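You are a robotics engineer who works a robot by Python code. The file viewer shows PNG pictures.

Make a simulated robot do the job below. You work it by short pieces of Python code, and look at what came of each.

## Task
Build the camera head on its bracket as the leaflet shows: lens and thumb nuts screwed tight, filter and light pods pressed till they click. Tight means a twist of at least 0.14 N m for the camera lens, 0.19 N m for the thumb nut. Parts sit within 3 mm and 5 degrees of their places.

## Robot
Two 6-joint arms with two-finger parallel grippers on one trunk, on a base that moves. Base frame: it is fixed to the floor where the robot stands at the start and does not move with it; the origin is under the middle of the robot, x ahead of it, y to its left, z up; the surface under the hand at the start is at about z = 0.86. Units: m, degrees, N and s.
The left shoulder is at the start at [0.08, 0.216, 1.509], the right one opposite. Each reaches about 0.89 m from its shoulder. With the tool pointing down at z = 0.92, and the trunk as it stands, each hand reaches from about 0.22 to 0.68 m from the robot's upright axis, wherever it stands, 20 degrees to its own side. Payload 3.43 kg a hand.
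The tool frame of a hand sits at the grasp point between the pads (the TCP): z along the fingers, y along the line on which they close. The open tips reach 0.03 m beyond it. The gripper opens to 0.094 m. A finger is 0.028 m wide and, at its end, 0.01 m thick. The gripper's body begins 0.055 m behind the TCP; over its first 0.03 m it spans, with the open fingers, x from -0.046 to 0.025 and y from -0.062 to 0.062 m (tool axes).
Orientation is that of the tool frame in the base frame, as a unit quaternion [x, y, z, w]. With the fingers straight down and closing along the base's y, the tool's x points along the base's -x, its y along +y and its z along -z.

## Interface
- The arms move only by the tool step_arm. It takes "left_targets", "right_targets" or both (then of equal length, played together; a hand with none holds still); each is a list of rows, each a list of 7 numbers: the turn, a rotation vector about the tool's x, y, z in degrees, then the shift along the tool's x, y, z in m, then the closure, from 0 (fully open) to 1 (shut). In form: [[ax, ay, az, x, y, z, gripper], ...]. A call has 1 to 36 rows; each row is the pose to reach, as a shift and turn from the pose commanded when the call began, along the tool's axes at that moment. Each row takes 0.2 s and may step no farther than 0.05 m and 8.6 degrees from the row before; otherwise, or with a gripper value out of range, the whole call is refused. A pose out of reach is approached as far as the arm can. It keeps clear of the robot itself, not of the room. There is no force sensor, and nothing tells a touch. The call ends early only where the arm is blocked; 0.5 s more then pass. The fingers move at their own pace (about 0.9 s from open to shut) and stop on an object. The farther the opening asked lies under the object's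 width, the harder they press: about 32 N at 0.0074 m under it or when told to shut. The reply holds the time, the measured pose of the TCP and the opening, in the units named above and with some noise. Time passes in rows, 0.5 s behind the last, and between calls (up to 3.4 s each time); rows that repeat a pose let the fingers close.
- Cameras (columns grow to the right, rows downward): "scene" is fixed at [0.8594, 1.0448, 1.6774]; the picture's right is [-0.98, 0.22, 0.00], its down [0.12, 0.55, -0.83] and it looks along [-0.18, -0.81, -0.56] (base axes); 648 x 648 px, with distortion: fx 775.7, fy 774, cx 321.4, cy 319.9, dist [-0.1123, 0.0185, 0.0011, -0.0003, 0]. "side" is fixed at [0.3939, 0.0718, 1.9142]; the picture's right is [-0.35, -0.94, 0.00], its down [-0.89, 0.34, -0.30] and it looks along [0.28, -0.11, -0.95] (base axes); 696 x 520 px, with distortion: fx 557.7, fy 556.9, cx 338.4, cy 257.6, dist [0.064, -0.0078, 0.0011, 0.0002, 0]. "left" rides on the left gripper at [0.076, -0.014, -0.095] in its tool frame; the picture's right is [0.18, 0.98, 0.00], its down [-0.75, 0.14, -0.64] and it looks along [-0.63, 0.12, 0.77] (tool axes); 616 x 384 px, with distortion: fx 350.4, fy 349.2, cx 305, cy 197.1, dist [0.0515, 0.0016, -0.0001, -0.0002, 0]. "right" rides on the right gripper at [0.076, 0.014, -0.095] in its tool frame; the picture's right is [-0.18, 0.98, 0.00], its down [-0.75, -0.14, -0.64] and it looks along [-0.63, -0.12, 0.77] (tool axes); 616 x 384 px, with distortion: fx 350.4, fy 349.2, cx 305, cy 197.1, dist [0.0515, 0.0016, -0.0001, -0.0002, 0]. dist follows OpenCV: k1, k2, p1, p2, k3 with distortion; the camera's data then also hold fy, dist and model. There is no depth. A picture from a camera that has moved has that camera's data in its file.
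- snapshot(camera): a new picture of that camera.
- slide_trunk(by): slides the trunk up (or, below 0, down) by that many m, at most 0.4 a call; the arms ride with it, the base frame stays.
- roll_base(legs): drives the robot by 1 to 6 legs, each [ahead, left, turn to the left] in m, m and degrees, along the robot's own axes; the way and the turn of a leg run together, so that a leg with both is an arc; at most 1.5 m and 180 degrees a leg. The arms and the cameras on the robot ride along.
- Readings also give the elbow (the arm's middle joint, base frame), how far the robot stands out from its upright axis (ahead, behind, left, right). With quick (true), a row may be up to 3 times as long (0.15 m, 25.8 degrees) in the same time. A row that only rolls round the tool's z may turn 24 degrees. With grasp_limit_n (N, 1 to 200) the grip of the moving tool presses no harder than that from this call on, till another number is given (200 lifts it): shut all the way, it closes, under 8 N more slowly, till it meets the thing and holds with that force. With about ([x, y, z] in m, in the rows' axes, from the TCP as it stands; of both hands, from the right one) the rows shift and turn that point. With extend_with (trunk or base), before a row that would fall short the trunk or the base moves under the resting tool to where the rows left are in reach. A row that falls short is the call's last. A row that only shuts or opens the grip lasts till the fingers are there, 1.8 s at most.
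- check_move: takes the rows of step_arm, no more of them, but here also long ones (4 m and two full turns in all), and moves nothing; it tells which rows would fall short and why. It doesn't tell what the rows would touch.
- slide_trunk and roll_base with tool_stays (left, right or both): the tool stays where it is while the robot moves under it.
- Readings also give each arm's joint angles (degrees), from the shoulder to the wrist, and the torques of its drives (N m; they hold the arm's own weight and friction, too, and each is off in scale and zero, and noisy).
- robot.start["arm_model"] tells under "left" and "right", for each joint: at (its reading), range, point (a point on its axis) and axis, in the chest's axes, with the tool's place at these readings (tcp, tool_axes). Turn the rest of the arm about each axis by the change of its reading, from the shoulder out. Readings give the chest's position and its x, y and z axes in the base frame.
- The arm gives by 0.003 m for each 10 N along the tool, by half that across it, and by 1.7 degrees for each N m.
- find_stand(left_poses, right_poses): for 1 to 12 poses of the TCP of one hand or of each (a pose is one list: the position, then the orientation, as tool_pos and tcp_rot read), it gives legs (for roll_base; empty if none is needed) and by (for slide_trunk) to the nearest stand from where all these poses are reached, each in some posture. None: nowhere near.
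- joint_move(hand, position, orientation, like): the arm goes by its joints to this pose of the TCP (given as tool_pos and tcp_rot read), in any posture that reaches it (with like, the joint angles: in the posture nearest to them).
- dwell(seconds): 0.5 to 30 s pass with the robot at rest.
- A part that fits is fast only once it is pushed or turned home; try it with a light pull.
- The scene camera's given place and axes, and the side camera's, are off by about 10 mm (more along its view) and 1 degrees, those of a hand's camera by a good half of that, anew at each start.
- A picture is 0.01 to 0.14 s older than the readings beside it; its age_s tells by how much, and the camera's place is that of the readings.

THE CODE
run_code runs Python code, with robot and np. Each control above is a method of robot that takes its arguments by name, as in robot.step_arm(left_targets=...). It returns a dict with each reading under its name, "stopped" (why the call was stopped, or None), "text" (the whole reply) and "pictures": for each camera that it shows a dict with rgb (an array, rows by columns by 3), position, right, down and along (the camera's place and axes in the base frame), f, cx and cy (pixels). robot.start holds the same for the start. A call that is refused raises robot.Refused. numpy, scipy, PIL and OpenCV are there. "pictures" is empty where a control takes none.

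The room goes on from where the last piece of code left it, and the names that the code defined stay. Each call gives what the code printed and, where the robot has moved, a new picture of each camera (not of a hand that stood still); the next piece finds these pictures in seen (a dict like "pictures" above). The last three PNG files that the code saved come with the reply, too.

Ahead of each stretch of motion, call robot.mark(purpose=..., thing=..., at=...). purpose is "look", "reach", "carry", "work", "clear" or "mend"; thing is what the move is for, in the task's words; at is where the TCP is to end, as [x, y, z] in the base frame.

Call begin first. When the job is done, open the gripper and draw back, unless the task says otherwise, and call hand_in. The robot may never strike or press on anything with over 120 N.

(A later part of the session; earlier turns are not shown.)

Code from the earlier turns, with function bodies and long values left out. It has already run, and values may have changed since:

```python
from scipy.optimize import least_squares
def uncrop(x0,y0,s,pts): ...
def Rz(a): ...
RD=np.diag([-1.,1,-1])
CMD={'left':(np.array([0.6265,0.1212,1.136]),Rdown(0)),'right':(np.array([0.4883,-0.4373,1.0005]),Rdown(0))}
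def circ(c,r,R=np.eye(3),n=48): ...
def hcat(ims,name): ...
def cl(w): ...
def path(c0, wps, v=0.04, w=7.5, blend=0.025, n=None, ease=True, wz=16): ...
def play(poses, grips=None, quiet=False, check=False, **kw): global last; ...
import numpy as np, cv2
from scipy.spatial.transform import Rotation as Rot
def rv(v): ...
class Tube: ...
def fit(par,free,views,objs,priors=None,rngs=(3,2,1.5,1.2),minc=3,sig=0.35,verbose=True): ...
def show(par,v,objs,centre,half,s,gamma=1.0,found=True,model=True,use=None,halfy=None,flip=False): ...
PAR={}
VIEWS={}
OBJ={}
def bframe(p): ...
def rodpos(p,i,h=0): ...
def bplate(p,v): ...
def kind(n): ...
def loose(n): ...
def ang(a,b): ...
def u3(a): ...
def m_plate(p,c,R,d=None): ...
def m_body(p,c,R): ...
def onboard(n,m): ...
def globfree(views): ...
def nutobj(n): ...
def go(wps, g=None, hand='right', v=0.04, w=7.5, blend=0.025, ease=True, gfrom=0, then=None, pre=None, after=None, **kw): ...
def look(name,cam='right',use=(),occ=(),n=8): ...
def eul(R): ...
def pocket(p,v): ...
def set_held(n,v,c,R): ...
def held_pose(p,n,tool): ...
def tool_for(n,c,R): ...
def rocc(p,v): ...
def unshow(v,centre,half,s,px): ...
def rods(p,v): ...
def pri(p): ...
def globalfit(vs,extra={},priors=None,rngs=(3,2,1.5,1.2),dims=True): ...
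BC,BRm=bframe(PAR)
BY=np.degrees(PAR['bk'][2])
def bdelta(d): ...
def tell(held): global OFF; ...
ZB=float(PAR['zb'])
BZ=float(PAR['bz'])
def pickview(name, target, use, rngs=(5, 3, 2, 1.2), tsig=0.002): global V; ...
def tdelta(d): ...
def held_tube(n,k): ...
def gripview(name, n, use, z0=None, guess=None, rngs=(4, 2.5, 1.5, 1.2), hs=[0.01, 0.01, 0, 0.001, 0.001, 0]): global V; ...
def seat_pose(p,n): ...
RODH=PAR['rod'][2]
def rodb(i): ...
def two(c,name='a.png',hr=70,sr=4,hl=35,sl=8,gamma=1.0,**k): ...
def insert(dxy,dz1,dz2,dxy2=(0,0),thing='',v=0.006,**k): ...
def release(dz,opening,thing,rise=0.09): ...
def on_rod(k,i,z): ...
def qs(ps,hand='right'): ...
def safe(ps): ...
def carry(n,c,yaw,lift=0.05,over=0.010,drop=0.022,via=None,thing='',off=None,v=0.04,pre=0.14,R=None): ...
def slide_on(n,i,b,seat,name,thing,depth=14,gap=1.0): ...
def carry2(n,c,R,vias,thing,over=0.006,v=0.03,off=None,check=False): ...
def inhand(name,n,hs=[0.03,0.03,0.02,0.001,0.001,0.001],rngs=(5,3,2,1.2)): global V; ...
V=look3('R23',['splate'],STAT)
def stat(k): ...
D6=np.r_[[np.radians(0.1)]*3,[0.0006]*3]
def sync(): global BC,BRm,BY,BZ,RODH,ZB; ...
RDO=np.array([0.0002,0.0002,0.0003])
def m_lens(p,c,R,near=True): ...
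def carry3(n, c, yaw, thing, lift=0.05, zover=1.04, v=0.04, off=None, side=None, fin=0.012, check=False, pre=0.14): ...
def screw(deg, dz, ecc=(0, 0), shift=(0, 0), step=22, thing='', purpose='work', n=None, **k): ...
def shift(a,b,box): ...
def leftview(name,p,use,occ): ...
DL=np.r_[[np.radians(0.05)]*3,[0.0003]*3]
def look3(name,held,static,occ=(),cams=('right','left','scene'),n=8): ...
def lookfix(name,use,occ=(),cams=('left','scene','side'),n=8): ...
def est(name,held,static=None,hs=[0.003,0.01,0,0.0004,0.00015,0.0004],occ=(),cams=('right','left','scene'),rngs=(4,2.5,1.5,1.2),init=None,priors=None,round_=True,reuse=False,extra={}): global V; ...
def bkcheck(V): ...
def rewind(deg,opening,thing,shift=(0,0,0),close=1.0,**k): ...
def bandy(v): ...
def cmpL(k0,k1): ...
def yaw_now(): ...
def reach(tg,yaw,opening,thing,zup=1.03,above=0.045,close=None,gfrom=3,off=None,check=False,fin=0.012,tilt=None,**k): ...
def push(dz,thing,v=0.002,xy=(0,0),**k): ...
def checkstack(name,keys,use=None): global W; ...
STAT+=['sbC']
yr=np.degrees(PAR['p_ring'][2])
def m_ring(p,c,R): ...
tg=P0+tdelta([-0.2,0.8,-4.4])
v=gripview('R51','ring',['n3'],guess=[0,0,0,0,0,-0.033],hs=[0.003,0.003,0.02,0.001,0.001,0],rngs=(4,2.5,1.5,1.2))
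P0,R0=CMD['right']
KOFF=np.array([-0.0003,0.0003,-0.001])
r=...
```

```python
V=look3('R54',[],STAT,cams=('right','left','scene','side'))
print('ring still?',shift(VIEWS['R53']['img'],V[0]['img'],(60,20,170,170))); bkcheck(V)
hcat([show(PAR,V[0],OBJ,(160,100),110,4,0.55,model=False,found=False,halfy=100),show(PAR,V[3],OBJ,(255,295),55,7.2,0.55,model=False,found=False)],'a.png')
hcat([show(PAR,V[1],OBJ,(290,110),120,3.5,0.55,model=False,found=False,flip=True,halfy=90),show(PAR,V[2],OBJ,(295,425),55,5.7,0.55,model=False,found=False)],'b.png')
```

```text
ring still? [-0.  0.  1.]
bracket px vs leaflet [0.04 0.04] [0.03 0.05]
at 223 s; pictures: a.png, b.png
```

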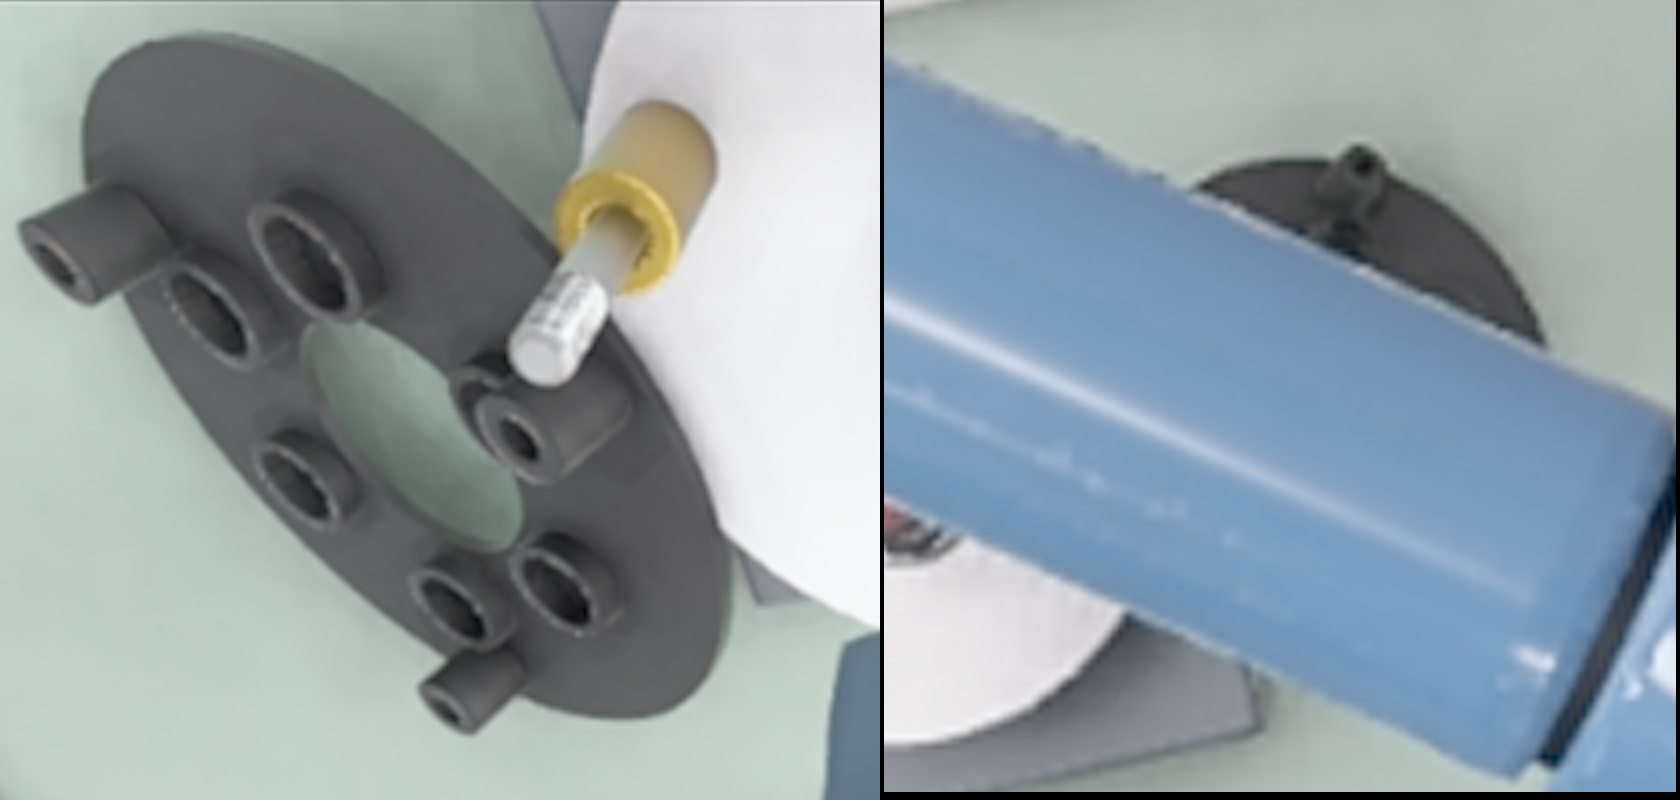

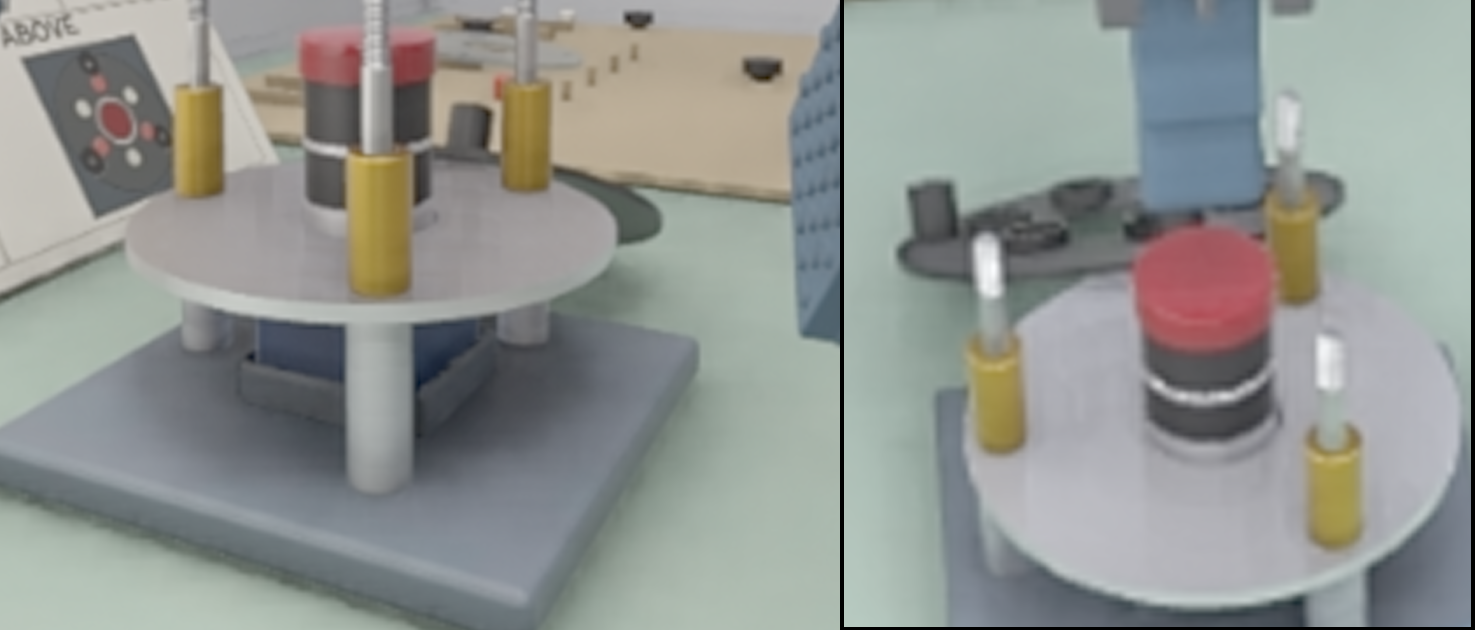

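```python
v=V[0]; cam=v['cam'](PAR)
uv=uncrop(50,0,4,[(58,268),(519,436),(449,707),(212,312),(310,268),(556,592),(450,603),(300,488)])
Xr=np.array([0.052*u3(np.radians(a))+[0,0,0.0181] for a in (0,-120,120)]+[0.034*u3(np.radians(a))+[0,0,0.0079] for a in (0,-60,180,120,60)])
f=lambda x:(cam.proj(Xr@rv(x[:3]).T+x[3:])-uv).ravel()
s=least_squares(f,np.r_[Rot.from_matrix(rv([0.45,0,0])@Rz(200)).as_rotvec(),0.69,0.11,0.89]); print(s.x,np.abs(s.fun).max())
PAR['w_ring']=np.r_[0,0,0,s.x[3:]]; RW0=rv(s.x[:3])
def wpose(p): return p['w_ring'][3:],rv(p['w_ring'][:3])@RW0
OBJ['wring']=lambda p,v:m_ring(p,*wpose(p))
for w in V: w['use']=['wring']+STAT
sd,st=fit(PAR,{'w_ring':[0.03,0.03,0.03,0.003,0.003,0.003],'d_R54':(np.r_[0,0,0,RDO],D6*1.3),'d_R54L':DL},V[:3],OBJ,rngs=(4,2.5,1.5,1.2))
cw,Rw=wpose(PAR); nz=Rw[:,2]; print(cw,sd['w_ring']*1000,'normal',nz,'tilt',np.degrees(np.arccos(nz[2])),'az',np.degrees(np.arctan2(nz[1],nz[0])))
for a in range(0,360,30):
    p=cw+Rw@(0.062*u3(np.radians(a))); print(a,p,'dist to bracket axis',round(np.linalg.norm((p-BC)[:2]),4),'h',round((p[2]-BZ)*1000,1))
hcat([show(PAR,V[0],OBJ,(160,100),110,2.6,0.55,halfy=100),show(PAR,V[2],OBJ,(295,425),55,4.7,0.55),show(PAR,V[3],OBJ,(255,295),45,5,0.55)],'a.png')
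```

```text
[ 0.2197  0.6297 -2.3879  0.6973  0.1168  0.8885] 0.9879338990690769
[0.6974 0.1184 0.8908] [0.9928 1.2355 1.1668 0.081  0.086  0.1104] normal [ 0.0046 -0.4959  0.8684] tilt 29.72870573346255 az -89.46323301787959
0 [0.6493 0.0842 0.8715] dist to bracket axis 0.1508 h -1.8
30 [0.6753 0.068  0.8621] dist to bracket axis 0.1609 h -11.3
60 [0.7073 0.0652 0.8604] dist to bracket axis 0.1626 h -13.0
90 [0.7366 0.0767 0.8668] dist to bracket axis 0.156 h -6.6
120 [0.7553 0.0993 0.8796] dist to bracket axis 0.141 h 6.2
150 [0.7586 0.1271 0.8954] dist to bracket axis 0.1181 h 22.0
180 [0.7455 0.1525 0.91  ] dist to bracket axis 0.0896 h 36.6
210 [0.7194 0.1687 0.9194] dist to bracket axis 0.0631 h 46.0
240 [0.6875 0.1715 0.9211] dist to bracket axis 0.0567 h 47.8
270 [0.6582 0.16   0.9147] dist to bracket axis 0.0776 h 41.4
300 [0.6394 0.1374 0.9019] dist to bracket axis 0.1067 h 28.5
330 [0.6362 0.1096 0.8861] dist to bracket axis 0.1324 h 12.7
at 223 s; pictures: a.png
```

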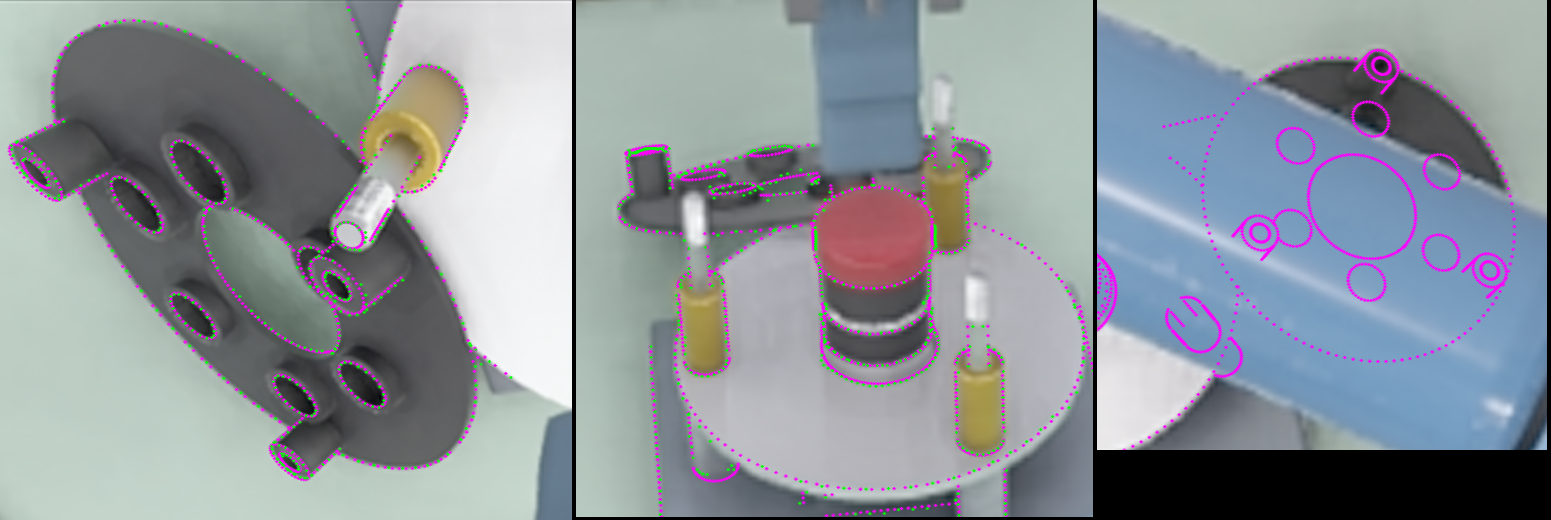

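```python
def hand_pts(P_,R_,o):
    pts=[]
    for s in (1,-1):
        for z0,z1,hw,t in ((0.03,0.005,0.0145,0.0115),(0.005,-0.055,0.017,0.02)):
            for z in np.linspace(z0,z1,6):
                for x in np.linspace(-hw,hw,5):
                    for y in (0,t/2,t): pts.append([x,s*(o/2+y),z])
    for x in np.linspace(-0.046,0.025,8):
        for y in np.linspace(-0.065,0.065,14): pts.append([x,y,-0.055])
    for x in (-1,1):
        for y in (-1,1):
            for z in (-1,1): pts.append([0.087+0.02*x,0.016+0.018*y,-0.108+0.022*z])
    return np.array(pts)@R_.T+P_
def cyl_d(pts,c,r,z0,z1):
    dr=np.hypot(*(pts[:,:2]-np.array(c)[:2]).T)-r; dz=np.maximum(z0-pts[:,2],pts[:,2]-z1)
    return np.where((dr<0)&(dz<0),np.maximum(dr,dz),np.hypot(np.maximum(dr,0),np.maximum(dz,0))).min()
def stack_d(pts):
    d={'table':pts[:,2].min()-0.860,'plate':cyl_d(pts,BC,0.062,BZ,BZ+0.0445),'lens':cyl_d(pts,BC,0.018,BZ,BZ+0.092)}
    for i in range(3): d['rod%d'%i]=min(cyl_d(pts,rodpos(PAR,i),0.003,BZ,BZ+0.11),cyl_d(pts,rodpos(PAR,i),0.007,BZ,BZ+0.0745))
    return d
def mins(L): return {k:round(float(min(d[k] for d in L))*1000,1) for k in L[0]}
# part frame in the hand: ring angle 300 deg points along the tool's +y
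Rh=Rz(90-300); hg=np.r_[Rot.from_matrix(Rh).as_rotvec(),0,-0.0397,-0.028]; PAR['h_ring']=hg.copy()
Pg,Rg=tool_for('ring',cw,Rw); print(Pg,eul(Rg@RD))
P0,R0=CMD['right']; off=np.array([-0.0003,0,-0.001]); Pgc=Pg-off
Rmid=R0@rv(0.75*Rot.from_matrix(R0.T@Rg).as_rotvec())
hov=Pgc+nz*0.016
ps=path(CMD['right'],[([0.675,0.105,1.03],Rmid),(Pgc+nz*0.055,Rg),(hov+nz*0.008,Rg)],v=0.025,blend=0.02)+path((hov+nz*0.008,Rg),[(hov,Rg)],v=0.004,ease=False)
safe(ps); print(len(ps),mins([stack_d(hand_pts(p,R_,0.058)) for p,R_ in ps+[(Pg,Rg)]]),np.round(qs(ps)[-1]))
print(play({'right':ps},check=True))
```

```text
[0.6604 0.1166 0.9222] [ 11.7194 -27.5174  66.3569]
16 {'table': 22.2, 'plate': 31.2, 'lens': 30.2, 'rod0': 43.3, 'rod1': 14.4, 'rod2': 15.9} [-26.  -0.   0.  91.  27. -79. -46.   0.]
every row is in reach
at 223 s; pictures: scene, side
```

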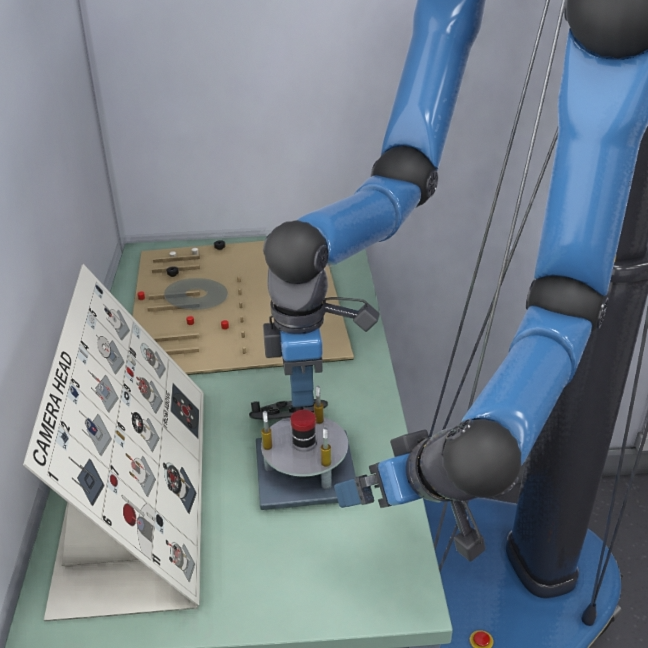

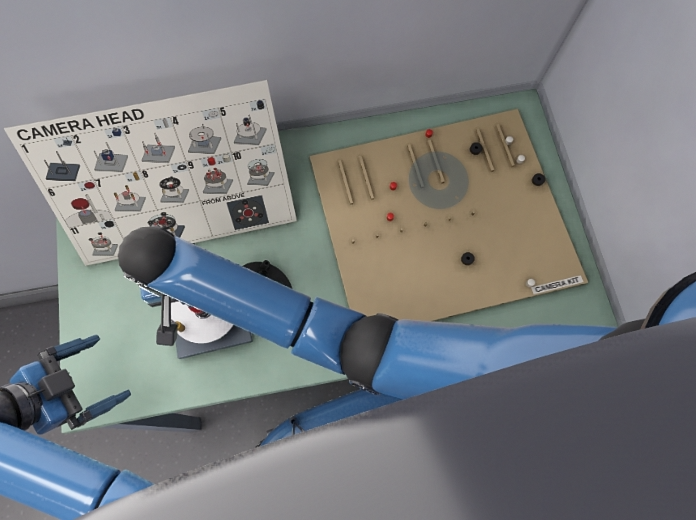

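```python
robot.mark(purpose='mend',thing='light ring',at=list(Pgc))
r=play({'right':ps},{'right':cl(0.0574)})
v=look('R55',use=['wring']+STAT); V=[v]; PAR['d_R55']=np.r_[0,0,0,(CMD['right'][0]+off-v['meas'][0])*0.5]
w0=PAR['w_ring'].copy()
sd,st=fit(PAR,{'w_ring':[0.003,0.003,0.003,0.0004,0.0004,0.0004],'d_R55':(np.zeros(6),D6*1.3)},[v],OBJ,rngs=(6,4,2.5,1.5,1.2))
cw,Rw=wpose(PAR); Pg,Rg=tool_for('ring',cw,Rw); P_,R_=v['tool'](PAR)
print((PAR['w_ring']-w0)*1000,PAR['d_R55']*1000,'grasp in hand frame',(Pg-P_)@(R_@RD)*1000,eul((R_@RD).T@Rg@RD))
hcat([show(PAR,v,OBJ,(240,140),240,2,0.55,halfy=140)],'a.png')
```

```text
right t 226.5 P [0.6616 0.1074 0.937 ] meas-cmd mm [ 0.8 -1.3 -0.1] deg [-0.26  0.12 -0.18] open 0.058 q [-26.0, -0.2, 0.0, 91.4, 27.0, -78.8, -45.5] tq [-0.58, 9.52, 0.19, 7.04, 0.59, 0.29, -0.05] zc 1.5093 
[ 0.6819 -1.6778 -0.1428  0.2029  0.5246 -0.2156] [ 0.2233 -0.5866  0.8639  0.0134  1.0803 -0.6909] grasp in hand frame [ -0.1798   0.0959 -17.0083] [-0.0119 -0.27    0.1648]
at 226 s; pictures: scene, right, side, a.png
```

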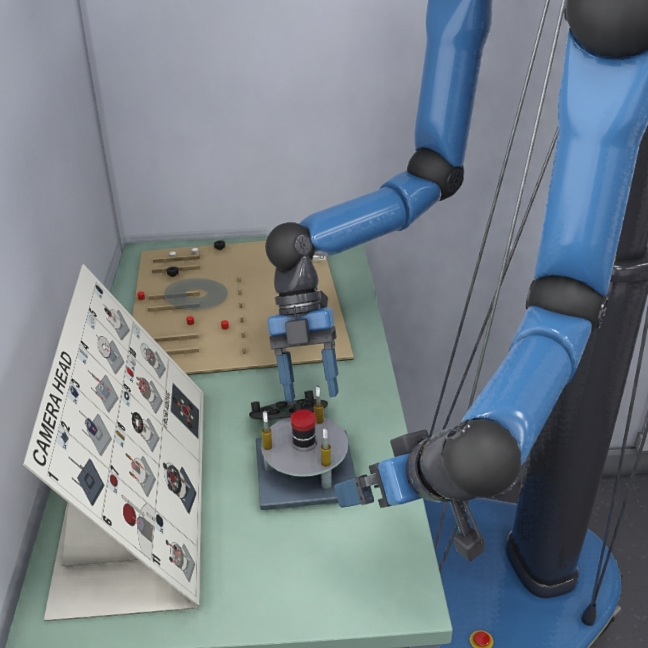

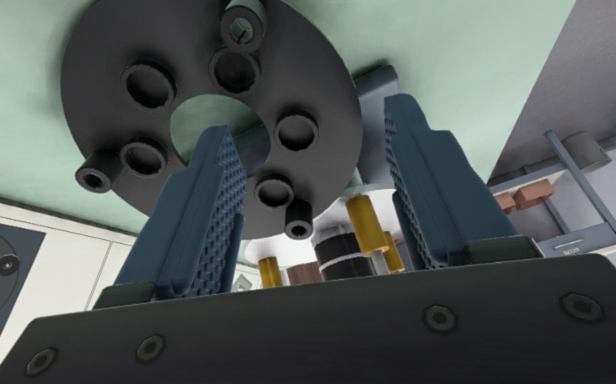

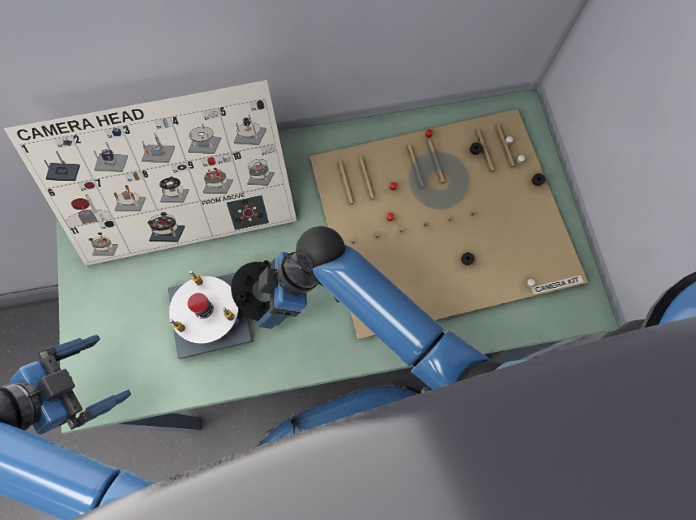

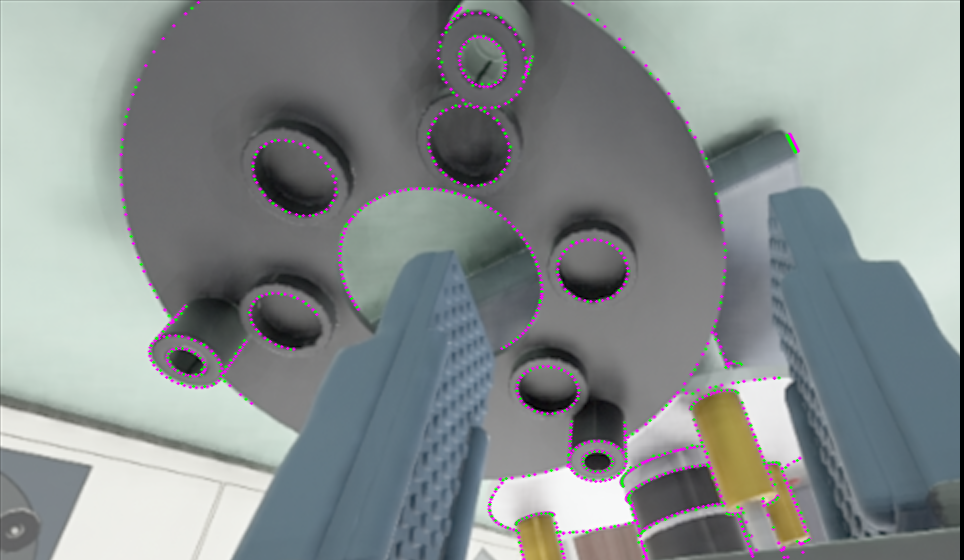

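```python
P0,R0=CMD['right']; tg=P0+tdelta([-0.2,0.1,-17.2])
robot.mark(purpose='mend',thing='light ring',at=list(tg))
r=go([(tg,R0)],v=0.005,then=1.0)
dh=inhand('R56','ring',hs=[0.02,0.02,0.02,0.0015,0.0015,0.0015])
hcat([show(PAR,V[0],OBJ,(240,140),240,2,0.55,halfy=140)],'a.png')
```

```text
right t 229.2 P [0.66   0.1167 0.9205] meas-cmd mm [-0.6 -0.4 -1.6] deg [ 0.04 -0.11 -0.17] open 0.0433 q [-27.2, 0.4, 0.0, 87.7, 27.2, -75.4, -45.8] tq [-0.56, 9.33, -0.42, 7.41, 0.47, 0.26, -0.06] zc 1.5093 
h [   0.93    5.7  2605.29   -0.12  -39.58  -27.02] change [  0.93   5.7  -12.7   -0.12   0.12   0.98] (275, np.float64(0.2766994091366675))
at 229 s; pictures: scene, right, side, a.png
```

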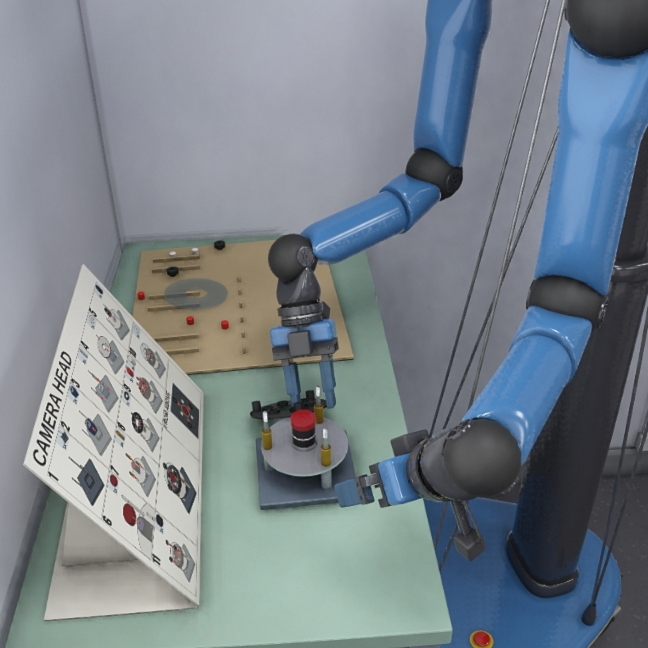

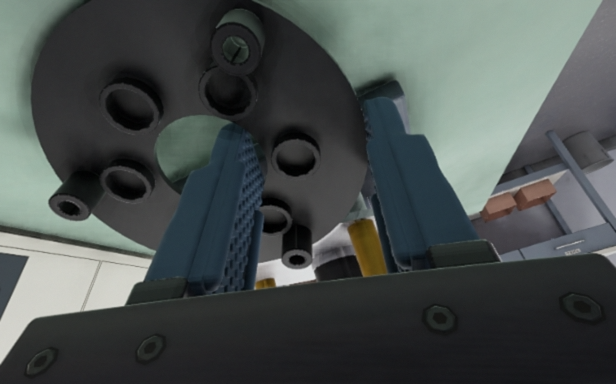

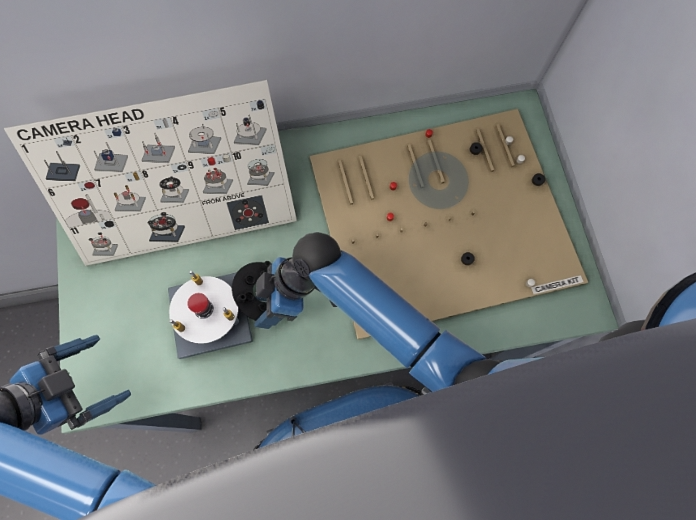

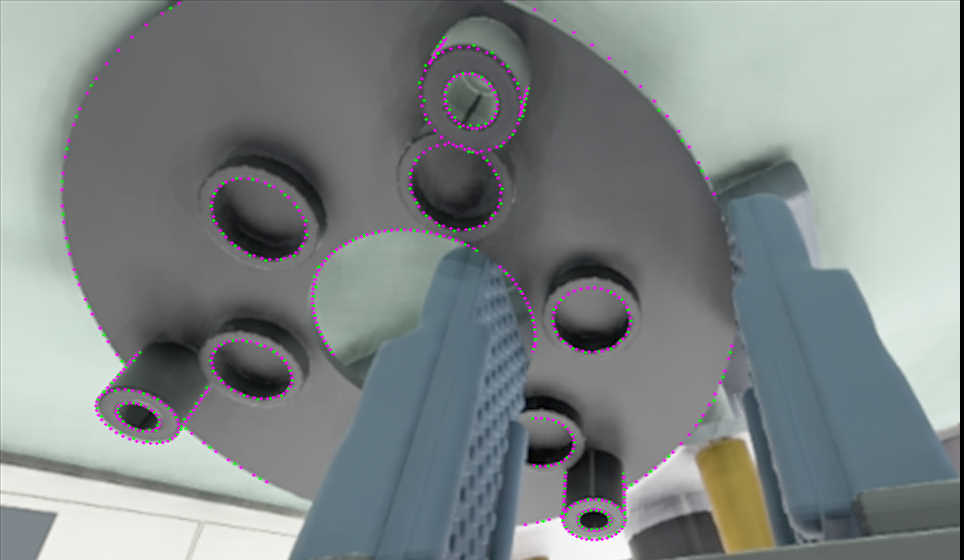

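```python
RT=Rz(BY-120); P0,R0=CMD['right']
def ringpts(P_,R_):
    c,R=held_pose(PAR,'ring',(P_,R_)); return circ(c,0.062,R,60)
Rq=Rw@rv(0.6*Rot.from_matrix(Rw.T@RT).as_rotvec())
w1=(P0+[0,-0.005,0.018],R0); w2=tool_for('ring',[0.697,0.105,0.945],Rq); w3=tool_for('ring',[0.697,0.108,1.0],RT)
ps=path(CMD['right'],[w1,w2,w3],v=0.016,w=5,blend=0.012); safe(ps)
print(len(ps),mins([stack_d(ringpts(*p)) for p in ps[2:]]),mins([stack_d(hand_pts(*p,0.044)) for p in ps]))
robot.mark(purpose='mend',thing='light ring',at=list(w3[0]))
r=play({'right':ps})
dh=inhand('R57','ring',hs=[0.02,0.02,0.02,0.0015,0.0015,0.0015])
if r['right_opening']>0.04 and np.abs(dh[:3]).max()<0.02 and np.abs(dh[3:]).max()<0.001:
    Pt,Rt=tool_for('ring',BC+[0,0,RODH+0.008],RT); Pt=Pt-KOFF
    ps=path(CMD['right'],[(Pt+[0,0,0.009],Rt)],v=0.02)+path((Pt+[0,0,0.009],Rt),[(Pt,Rt)],v=0.004,ease=False); safe(ps)
    robot.mark(purpose='carry',thing='light ring',at=list(Pt))
    r=play({'right':ps}); OFF=KOFF.copy()
    b,R=est('R58','ring',hs=[0.005,0.005,0.005,0.0003,0.0003,0.0003],round_=False)
    hcat([show(PAR,V[0],OBJ,(240,140),240,1.7,0.55,halfy=140),show(PAR,V[1],OBJ,BC+[0,0,0.1],82,3,0.7,flip=True)],'a.png')
```

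```text
10 {'table': 36.6, 'plate': 27.1, 'lens': 42.3, 'rod0': 56.8, 'rod1': 18.0, 'rod2': 102.6} {'table': 28.1, 'plate': 30.4, 'lens': 74.4, 'rod0': 95.4, 'rod1': 35.0, 'rod2': 122.8}
right t 231.5 P [0.6567 0.1118 1.0266] meas-cmd mm [-1.1 -0.8 -0.6] deg [ 0.2  -0.23  0.17] open 0.0433 q [-39.6, 9.3, 0.0, 100.8, 0.2, -109.9, -43.9] tq [-0.35, 11.83, -0.37, 7.31, -0.04, 0.15, -0.07] zc 1.5093 
h [   3.65    4.36 2606.11   -0.05  -39.64  -27.09] change [ 2.73 -1.34  0.82  0.07 -0.05 -0.07] (281, np.float64(0.2604080830001125))
right t 234.1 P [0.6575 0.2302 1.0178] meas-cmd mm [-0.  -1.6 -1.6] deg [ 0.2  -0.06  0.13] open 0.0434 q [-50.2, 22.6, 0.0, 80.2, 0.3, -102.6, -33.2] tq [-0.63, 16.46, -0.05, 7.75, -0.06, -0.03, 0.02] zc 1.5093 
d [ 0.4  -0.27  0.53  0.26  1.14  0.21] h [   2.5     4.3  2606.85   -0.04  -39.65  -27.11] true-cmd [ 0.15 -0.45 -2.08] [ 0.2  -0.07  0.19]
in bracket frame [  0.58  -0.45 116.79] [  -0.08    0.25 -119.77]
at 234 s; pictures: scene, right, side, a.png
```

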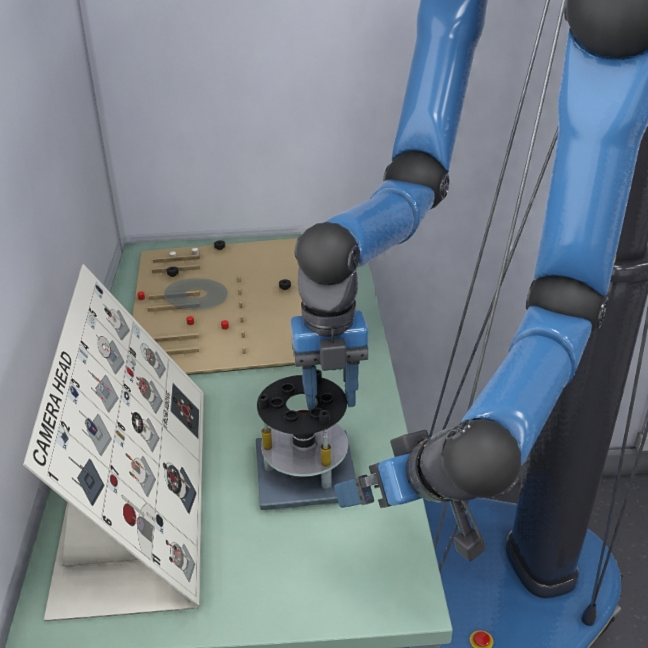

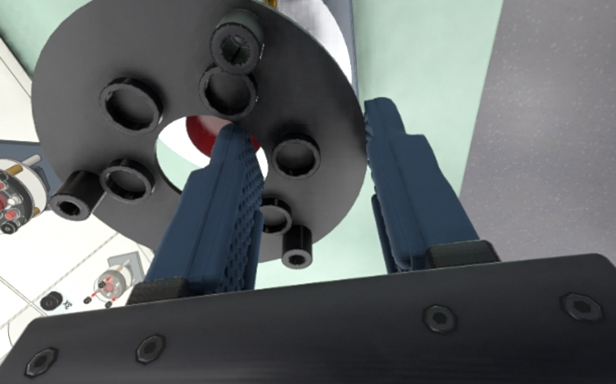

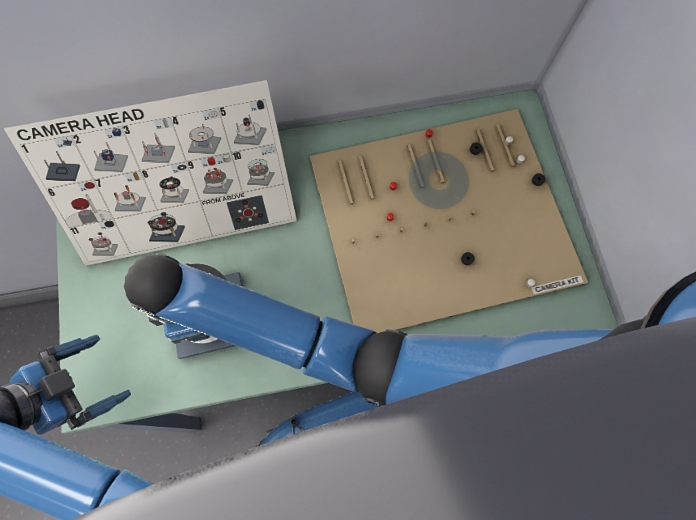

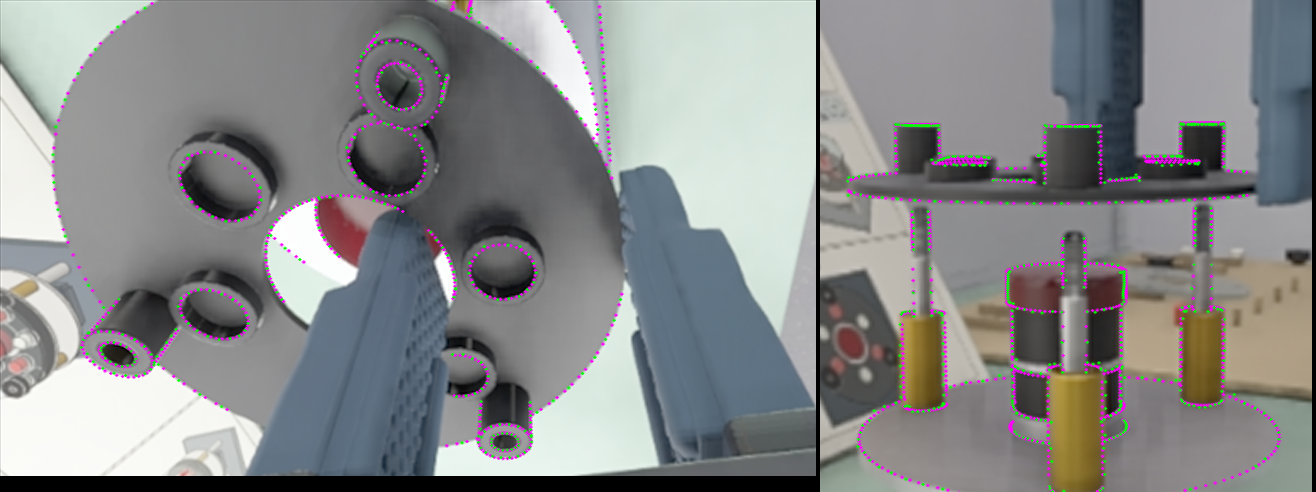

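```python
def place_held(n,b,Rb,target,Rtarget,dz1,thing,v=0.004):
    # correct the held part's error first, then sink to the target height; b, target in mm of the bracket frame
    P0,R0=CMD['right']; c=held_pose(PAR,n,CMD['right'])[0]
    Q=BRm@Rtarget@Rb.T@BRm.T; Q=Rz(eul(Q)[2]); d=np.array(target)-b
    a=c+Q@(P0-c)+bdelta([d[0],d[1],dz1]); tg=a+[0,0,(d[2]-dz1)/1000]; Rn=Q@R0
    robot.mark(purpose='carry',thing=thing,at=[float(x) for x in tg])
    return play({'right':path(CMD['right'],[(a,Rn)],v=0.003,ease=False)+path((a,Rn),[(tg,Rn)],v=v)})
r=place_held('ring',b,R,[0.05,0,103],Rz(-120),-2,'light ring')
b,R=est('R59','ring',hs=[0.01,0.01,0.005,0.0003,0.0003,0.0005],round_=False)
if b[2]<105.5 and np.abs(eul(R)[:2]).max()<0.7:
    r=place_held('ring',b,R,[0,0,94.6],Rz(-120),-1.5,'light ring',v=0.003)
    b,R=est('R60','ring',hs=[0.01,0.01,0.005,0.0003,0.0003,0.0005],round_=False)
hcat([show(PAR,V[0],OBJ,(240,140),240,1.7,0.55,halfy=140),show(PAR,V[1],OBJ,BC+[0,0,0.1],82,3,0.7,flip=True)],'a.png')
```

```text
right t 235.6 P [0.6571 0.2326 1.0043] meas-cmd mm [ 0.   0.2 -1.3] deg [ 0.11 -0.13  0.12] open 0.0434 q [-50.5, 22.5, 0.0, 78.0, 0.2, -100.3, -32.6] tq [-1.47, 16.12, -0.53, 7.2, 0.21, 0.06, 0.03] zc 1.5093 
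d [ 1.33  0.32 -1.23 -0.16  0.14  0.1 ] h [   1.92    4.76 2606.93   -0.04  -39.66  -27.11] true-cmd [-0.2   0.17 -1.27] [ 0.15 -0.11 -0.04]
in bracket frame [ -0.34   0.39 103.85] [  -0.01    0.26 -120.22]
right t 236.9 P [0.657  0.2327 0.9949] meas-cmd mm [-0.3  0.8 -1.5] deg [ 0.2  -0.06 -0.35] open 0.0434 q [-50.3, 22.4, 0.0, 76.7, 0.3, -98.8, -32.6] tq [-0.98, 16.03, -0.36, 8.06, 0.01, 0.14, -0.07] zc 1.5093 
d [-1.87  1.15  1.46  0.7   0.03  0.52] h [   2.35    4.93 2606.59   -0.04  -39.67  -27.11] true-cmd [-0.3   0.56 -0.49] [ 0.09 -0.03 -0.27]
in bracket frame [-0.18  0.19 95.32] [  -0.02    0.15 -120.25]
at 237 s; pictures: scene, right, side, a.png
```

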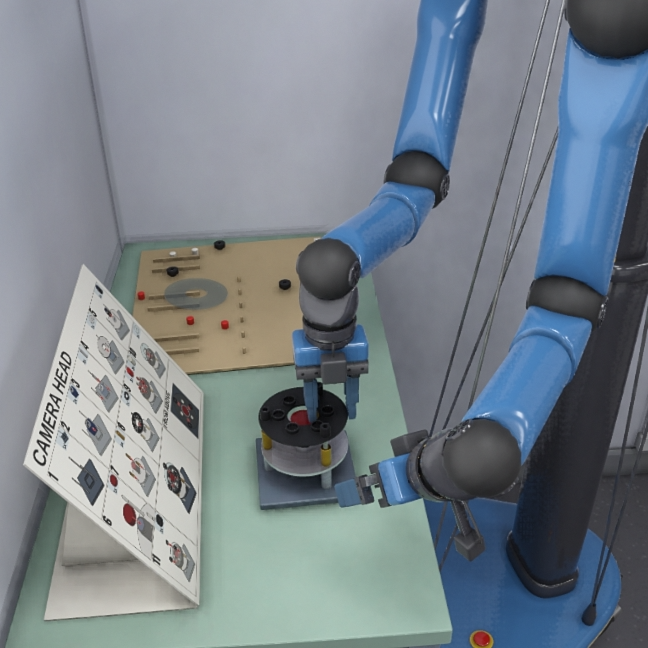

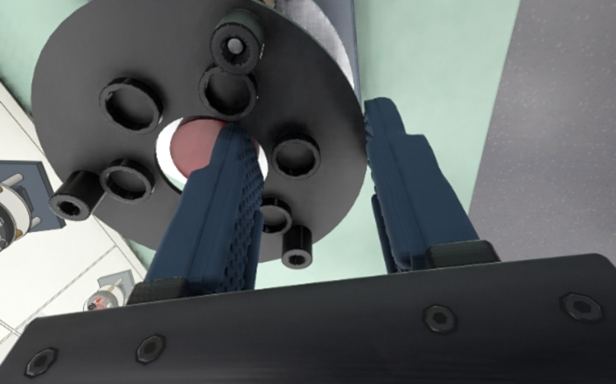

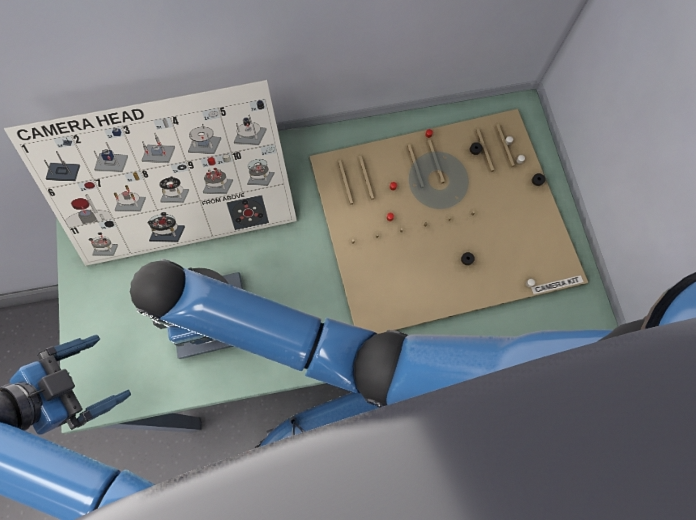

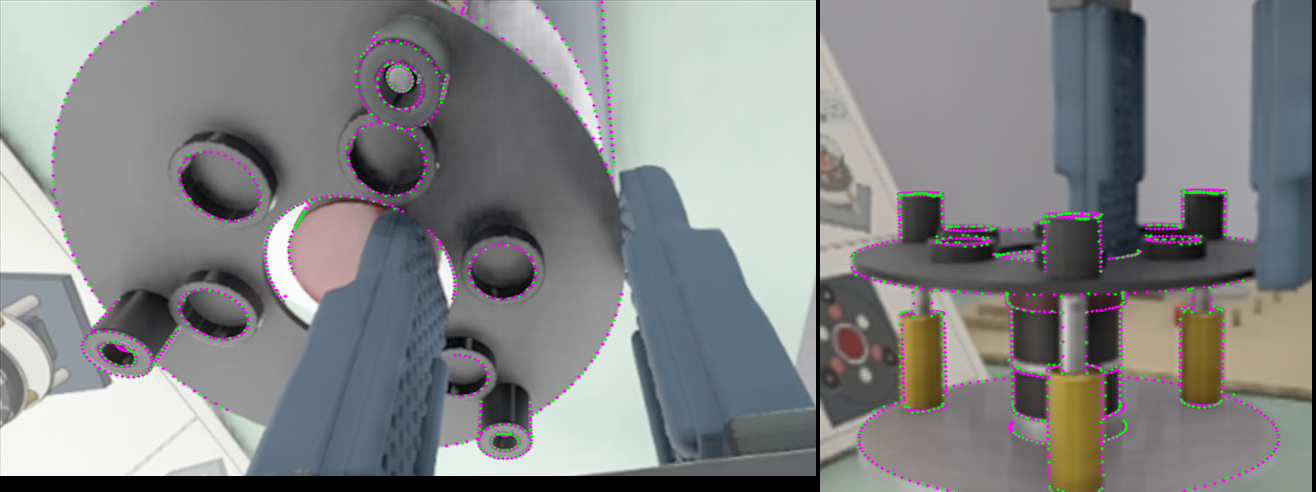

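```python
release(0,0.053,'light ring')
PAR['s_ring']=np.array([0,0,np.radians(-120),0,0,0.0745])
OBJ['sring']=lambda p,v:m_ring(p,*seat_pose(p,'ring'))
V=look3('R61',['sring'],STAT); PAR['d_R61']=np.r_[0,0,0,VIEWS['R60']['tool'](PAR)[0]-V[0]['meas'][0]]
sd,st=fit(PAR,{'d_R61':D6*1.3,'d_R61L':DL,'s_ring':[0.02,0.02,0.01,0.0005,0.0005,0.002]},V,OBJ,rngs=(4,2.5,1.5,1.2)); c,R=seat_pose(PAR,'ring'); print(PAR['s_ring'][3:]*1000,eul(BRm.T@R))
hcat([show(PAR,V[0],OBJ,(240,140),240,1.7,0.55,halfy=140),show(PAR,V[1],OBJ,BC+[0,0,0.08],82,3,0.7,flip=True)],'a.png')
```

```text
[-0.3384  0.0866 74.859 ] [   0.1044    0.0518 -120.3206]
at 238 s; pictures: scene, right, side, a.png
```

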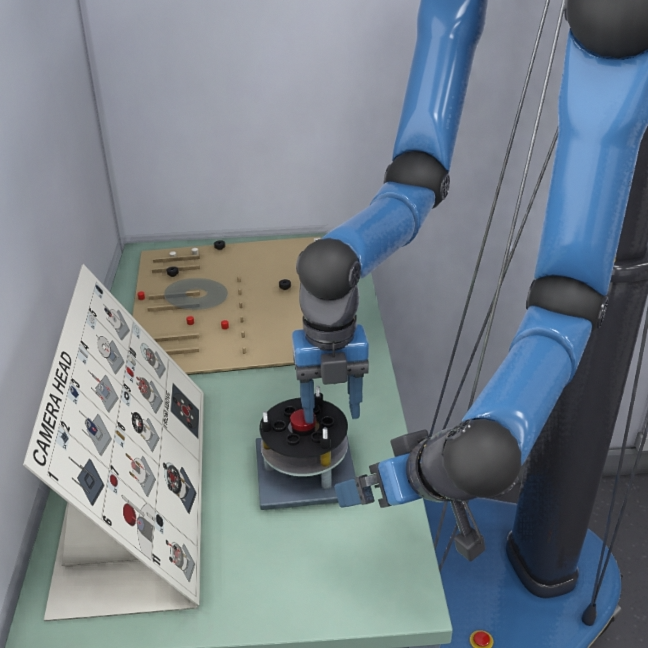

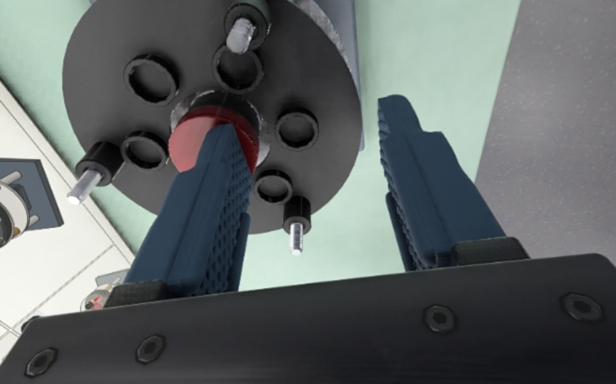

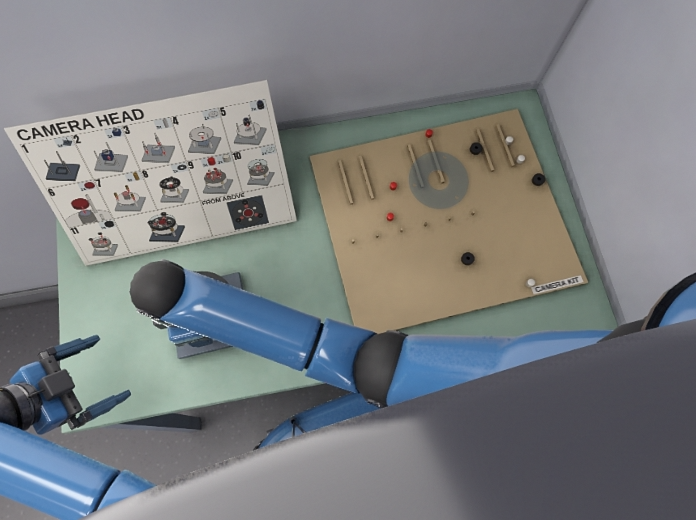

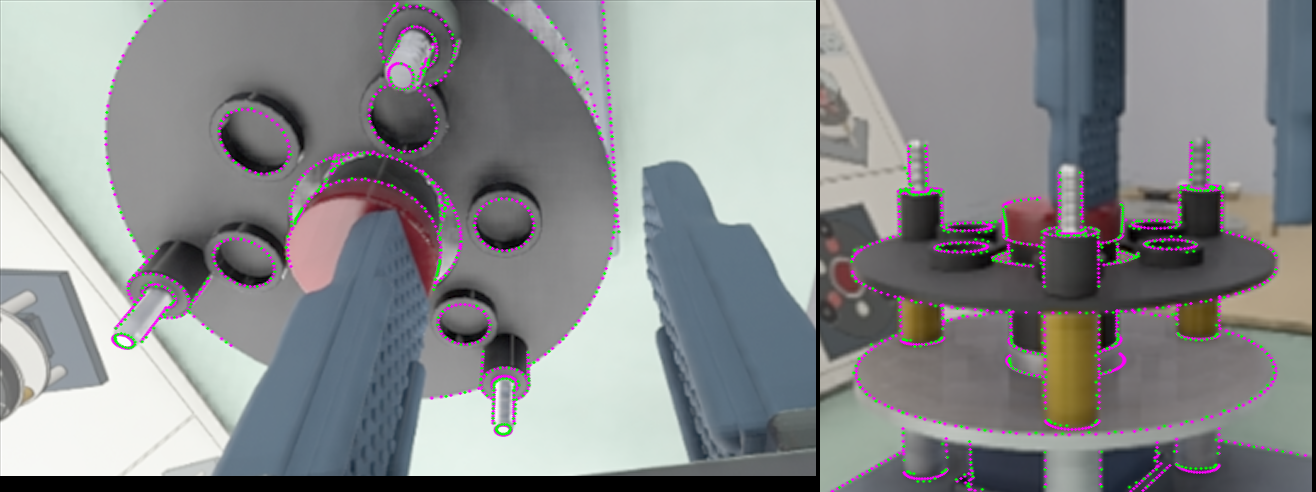

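```python
STAT+=['sring']
def pod_reach(n,yaw,ox,thing,use,opening=0.026,hover=0.0035,tip=0.006,**k):
    global PG
    PG=dict(ox=ox,tip=tip)
    tg=np.array([*PAR['xy_'+n],ZB+0.03+tip+hover])-ox/1000*u3(np.radians(yaw))
    reach(tg,yaw,opening,thing,**k)
    v=pickview('P'+n,n,[n]+use); P_,R_=v['tool'](PAR)
    PG['e']=(np.array([*PAR['xy_'+n],ZB])-P_)@(R_@RD)*1000-[ox,0,-30-tip*1000]; print('to go',PG['e'])
    return v
def pod_grip(n,use,thing,**k):
    P0,R0=CMD['right']; tg=P0+tdelta(PG['e']); robot.mark(purpose='reach',thing=thing,at=[float(x) for x in tg])
    go([(tg,R0)],v=0.0025,ease=False,then=1.0,**k)
    held_tube(n,n[0])
    return gripview('G'+n,n,use,guess=[0,0,0,PG['ox']/1000,0,-0.03-PG['tip']],hs=[0.003,0.005,0,0.001,0.0002,0],rngs=(3,2,1.2))
# pegs that the spacers stood on serve as landmarks too
PAR['dim_peg']=np.array([0.0027,0.010])
OBJ['pegs']=lambda p,v:[Tube([*p['xy_'+n],float(p['zb'])],p['dim_peg'][0],p['dim_peg'][1],e='',n=12) for n in ('g1','g2','g3','b1','b2','b3')]
v=pod_reach('r1',BY+60,-1.5,'red light pod',['r2','r3'],zup=1.028)
hcat([show(PAR,v,OBJ,(308,130),60,4,0.8),show(PAR,v,OBJ,(308,130),60,4,0.8,model=False,found=False)],'a.png')
```

```text
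right t 241.4 P [ 0.7586 -0.1675  0.9074] meas-cmd mm [-1.5  0.6 -1.5] deg [-0.26  0.   -0.  ] open 0.0261 q [2.7, 9.9, 0.0, 78.7, -0.3, -88.4, -55.3] tq [-0.34, 12.23, 0.27, 7.74, 0.0, 0.02, -0.01] zc 1.5093 
d [-0.28 -0.44 -0.05  1.08 -0.73 -1.06] true-cmd [-0.56 -0.82 -2.39] [-0.26 -0.09 -0.03] target [ 0.7597 -0.1698] in hand [ -0.48  -0.54 -38.31]
[('r1', 40, np.float64(0.24)), ('r2', 40, np.float64(0.11))]
to go [ 1.0207 -0.5414 -2.3131]
at 241 s; pictures: scene, right, side, a.png
```

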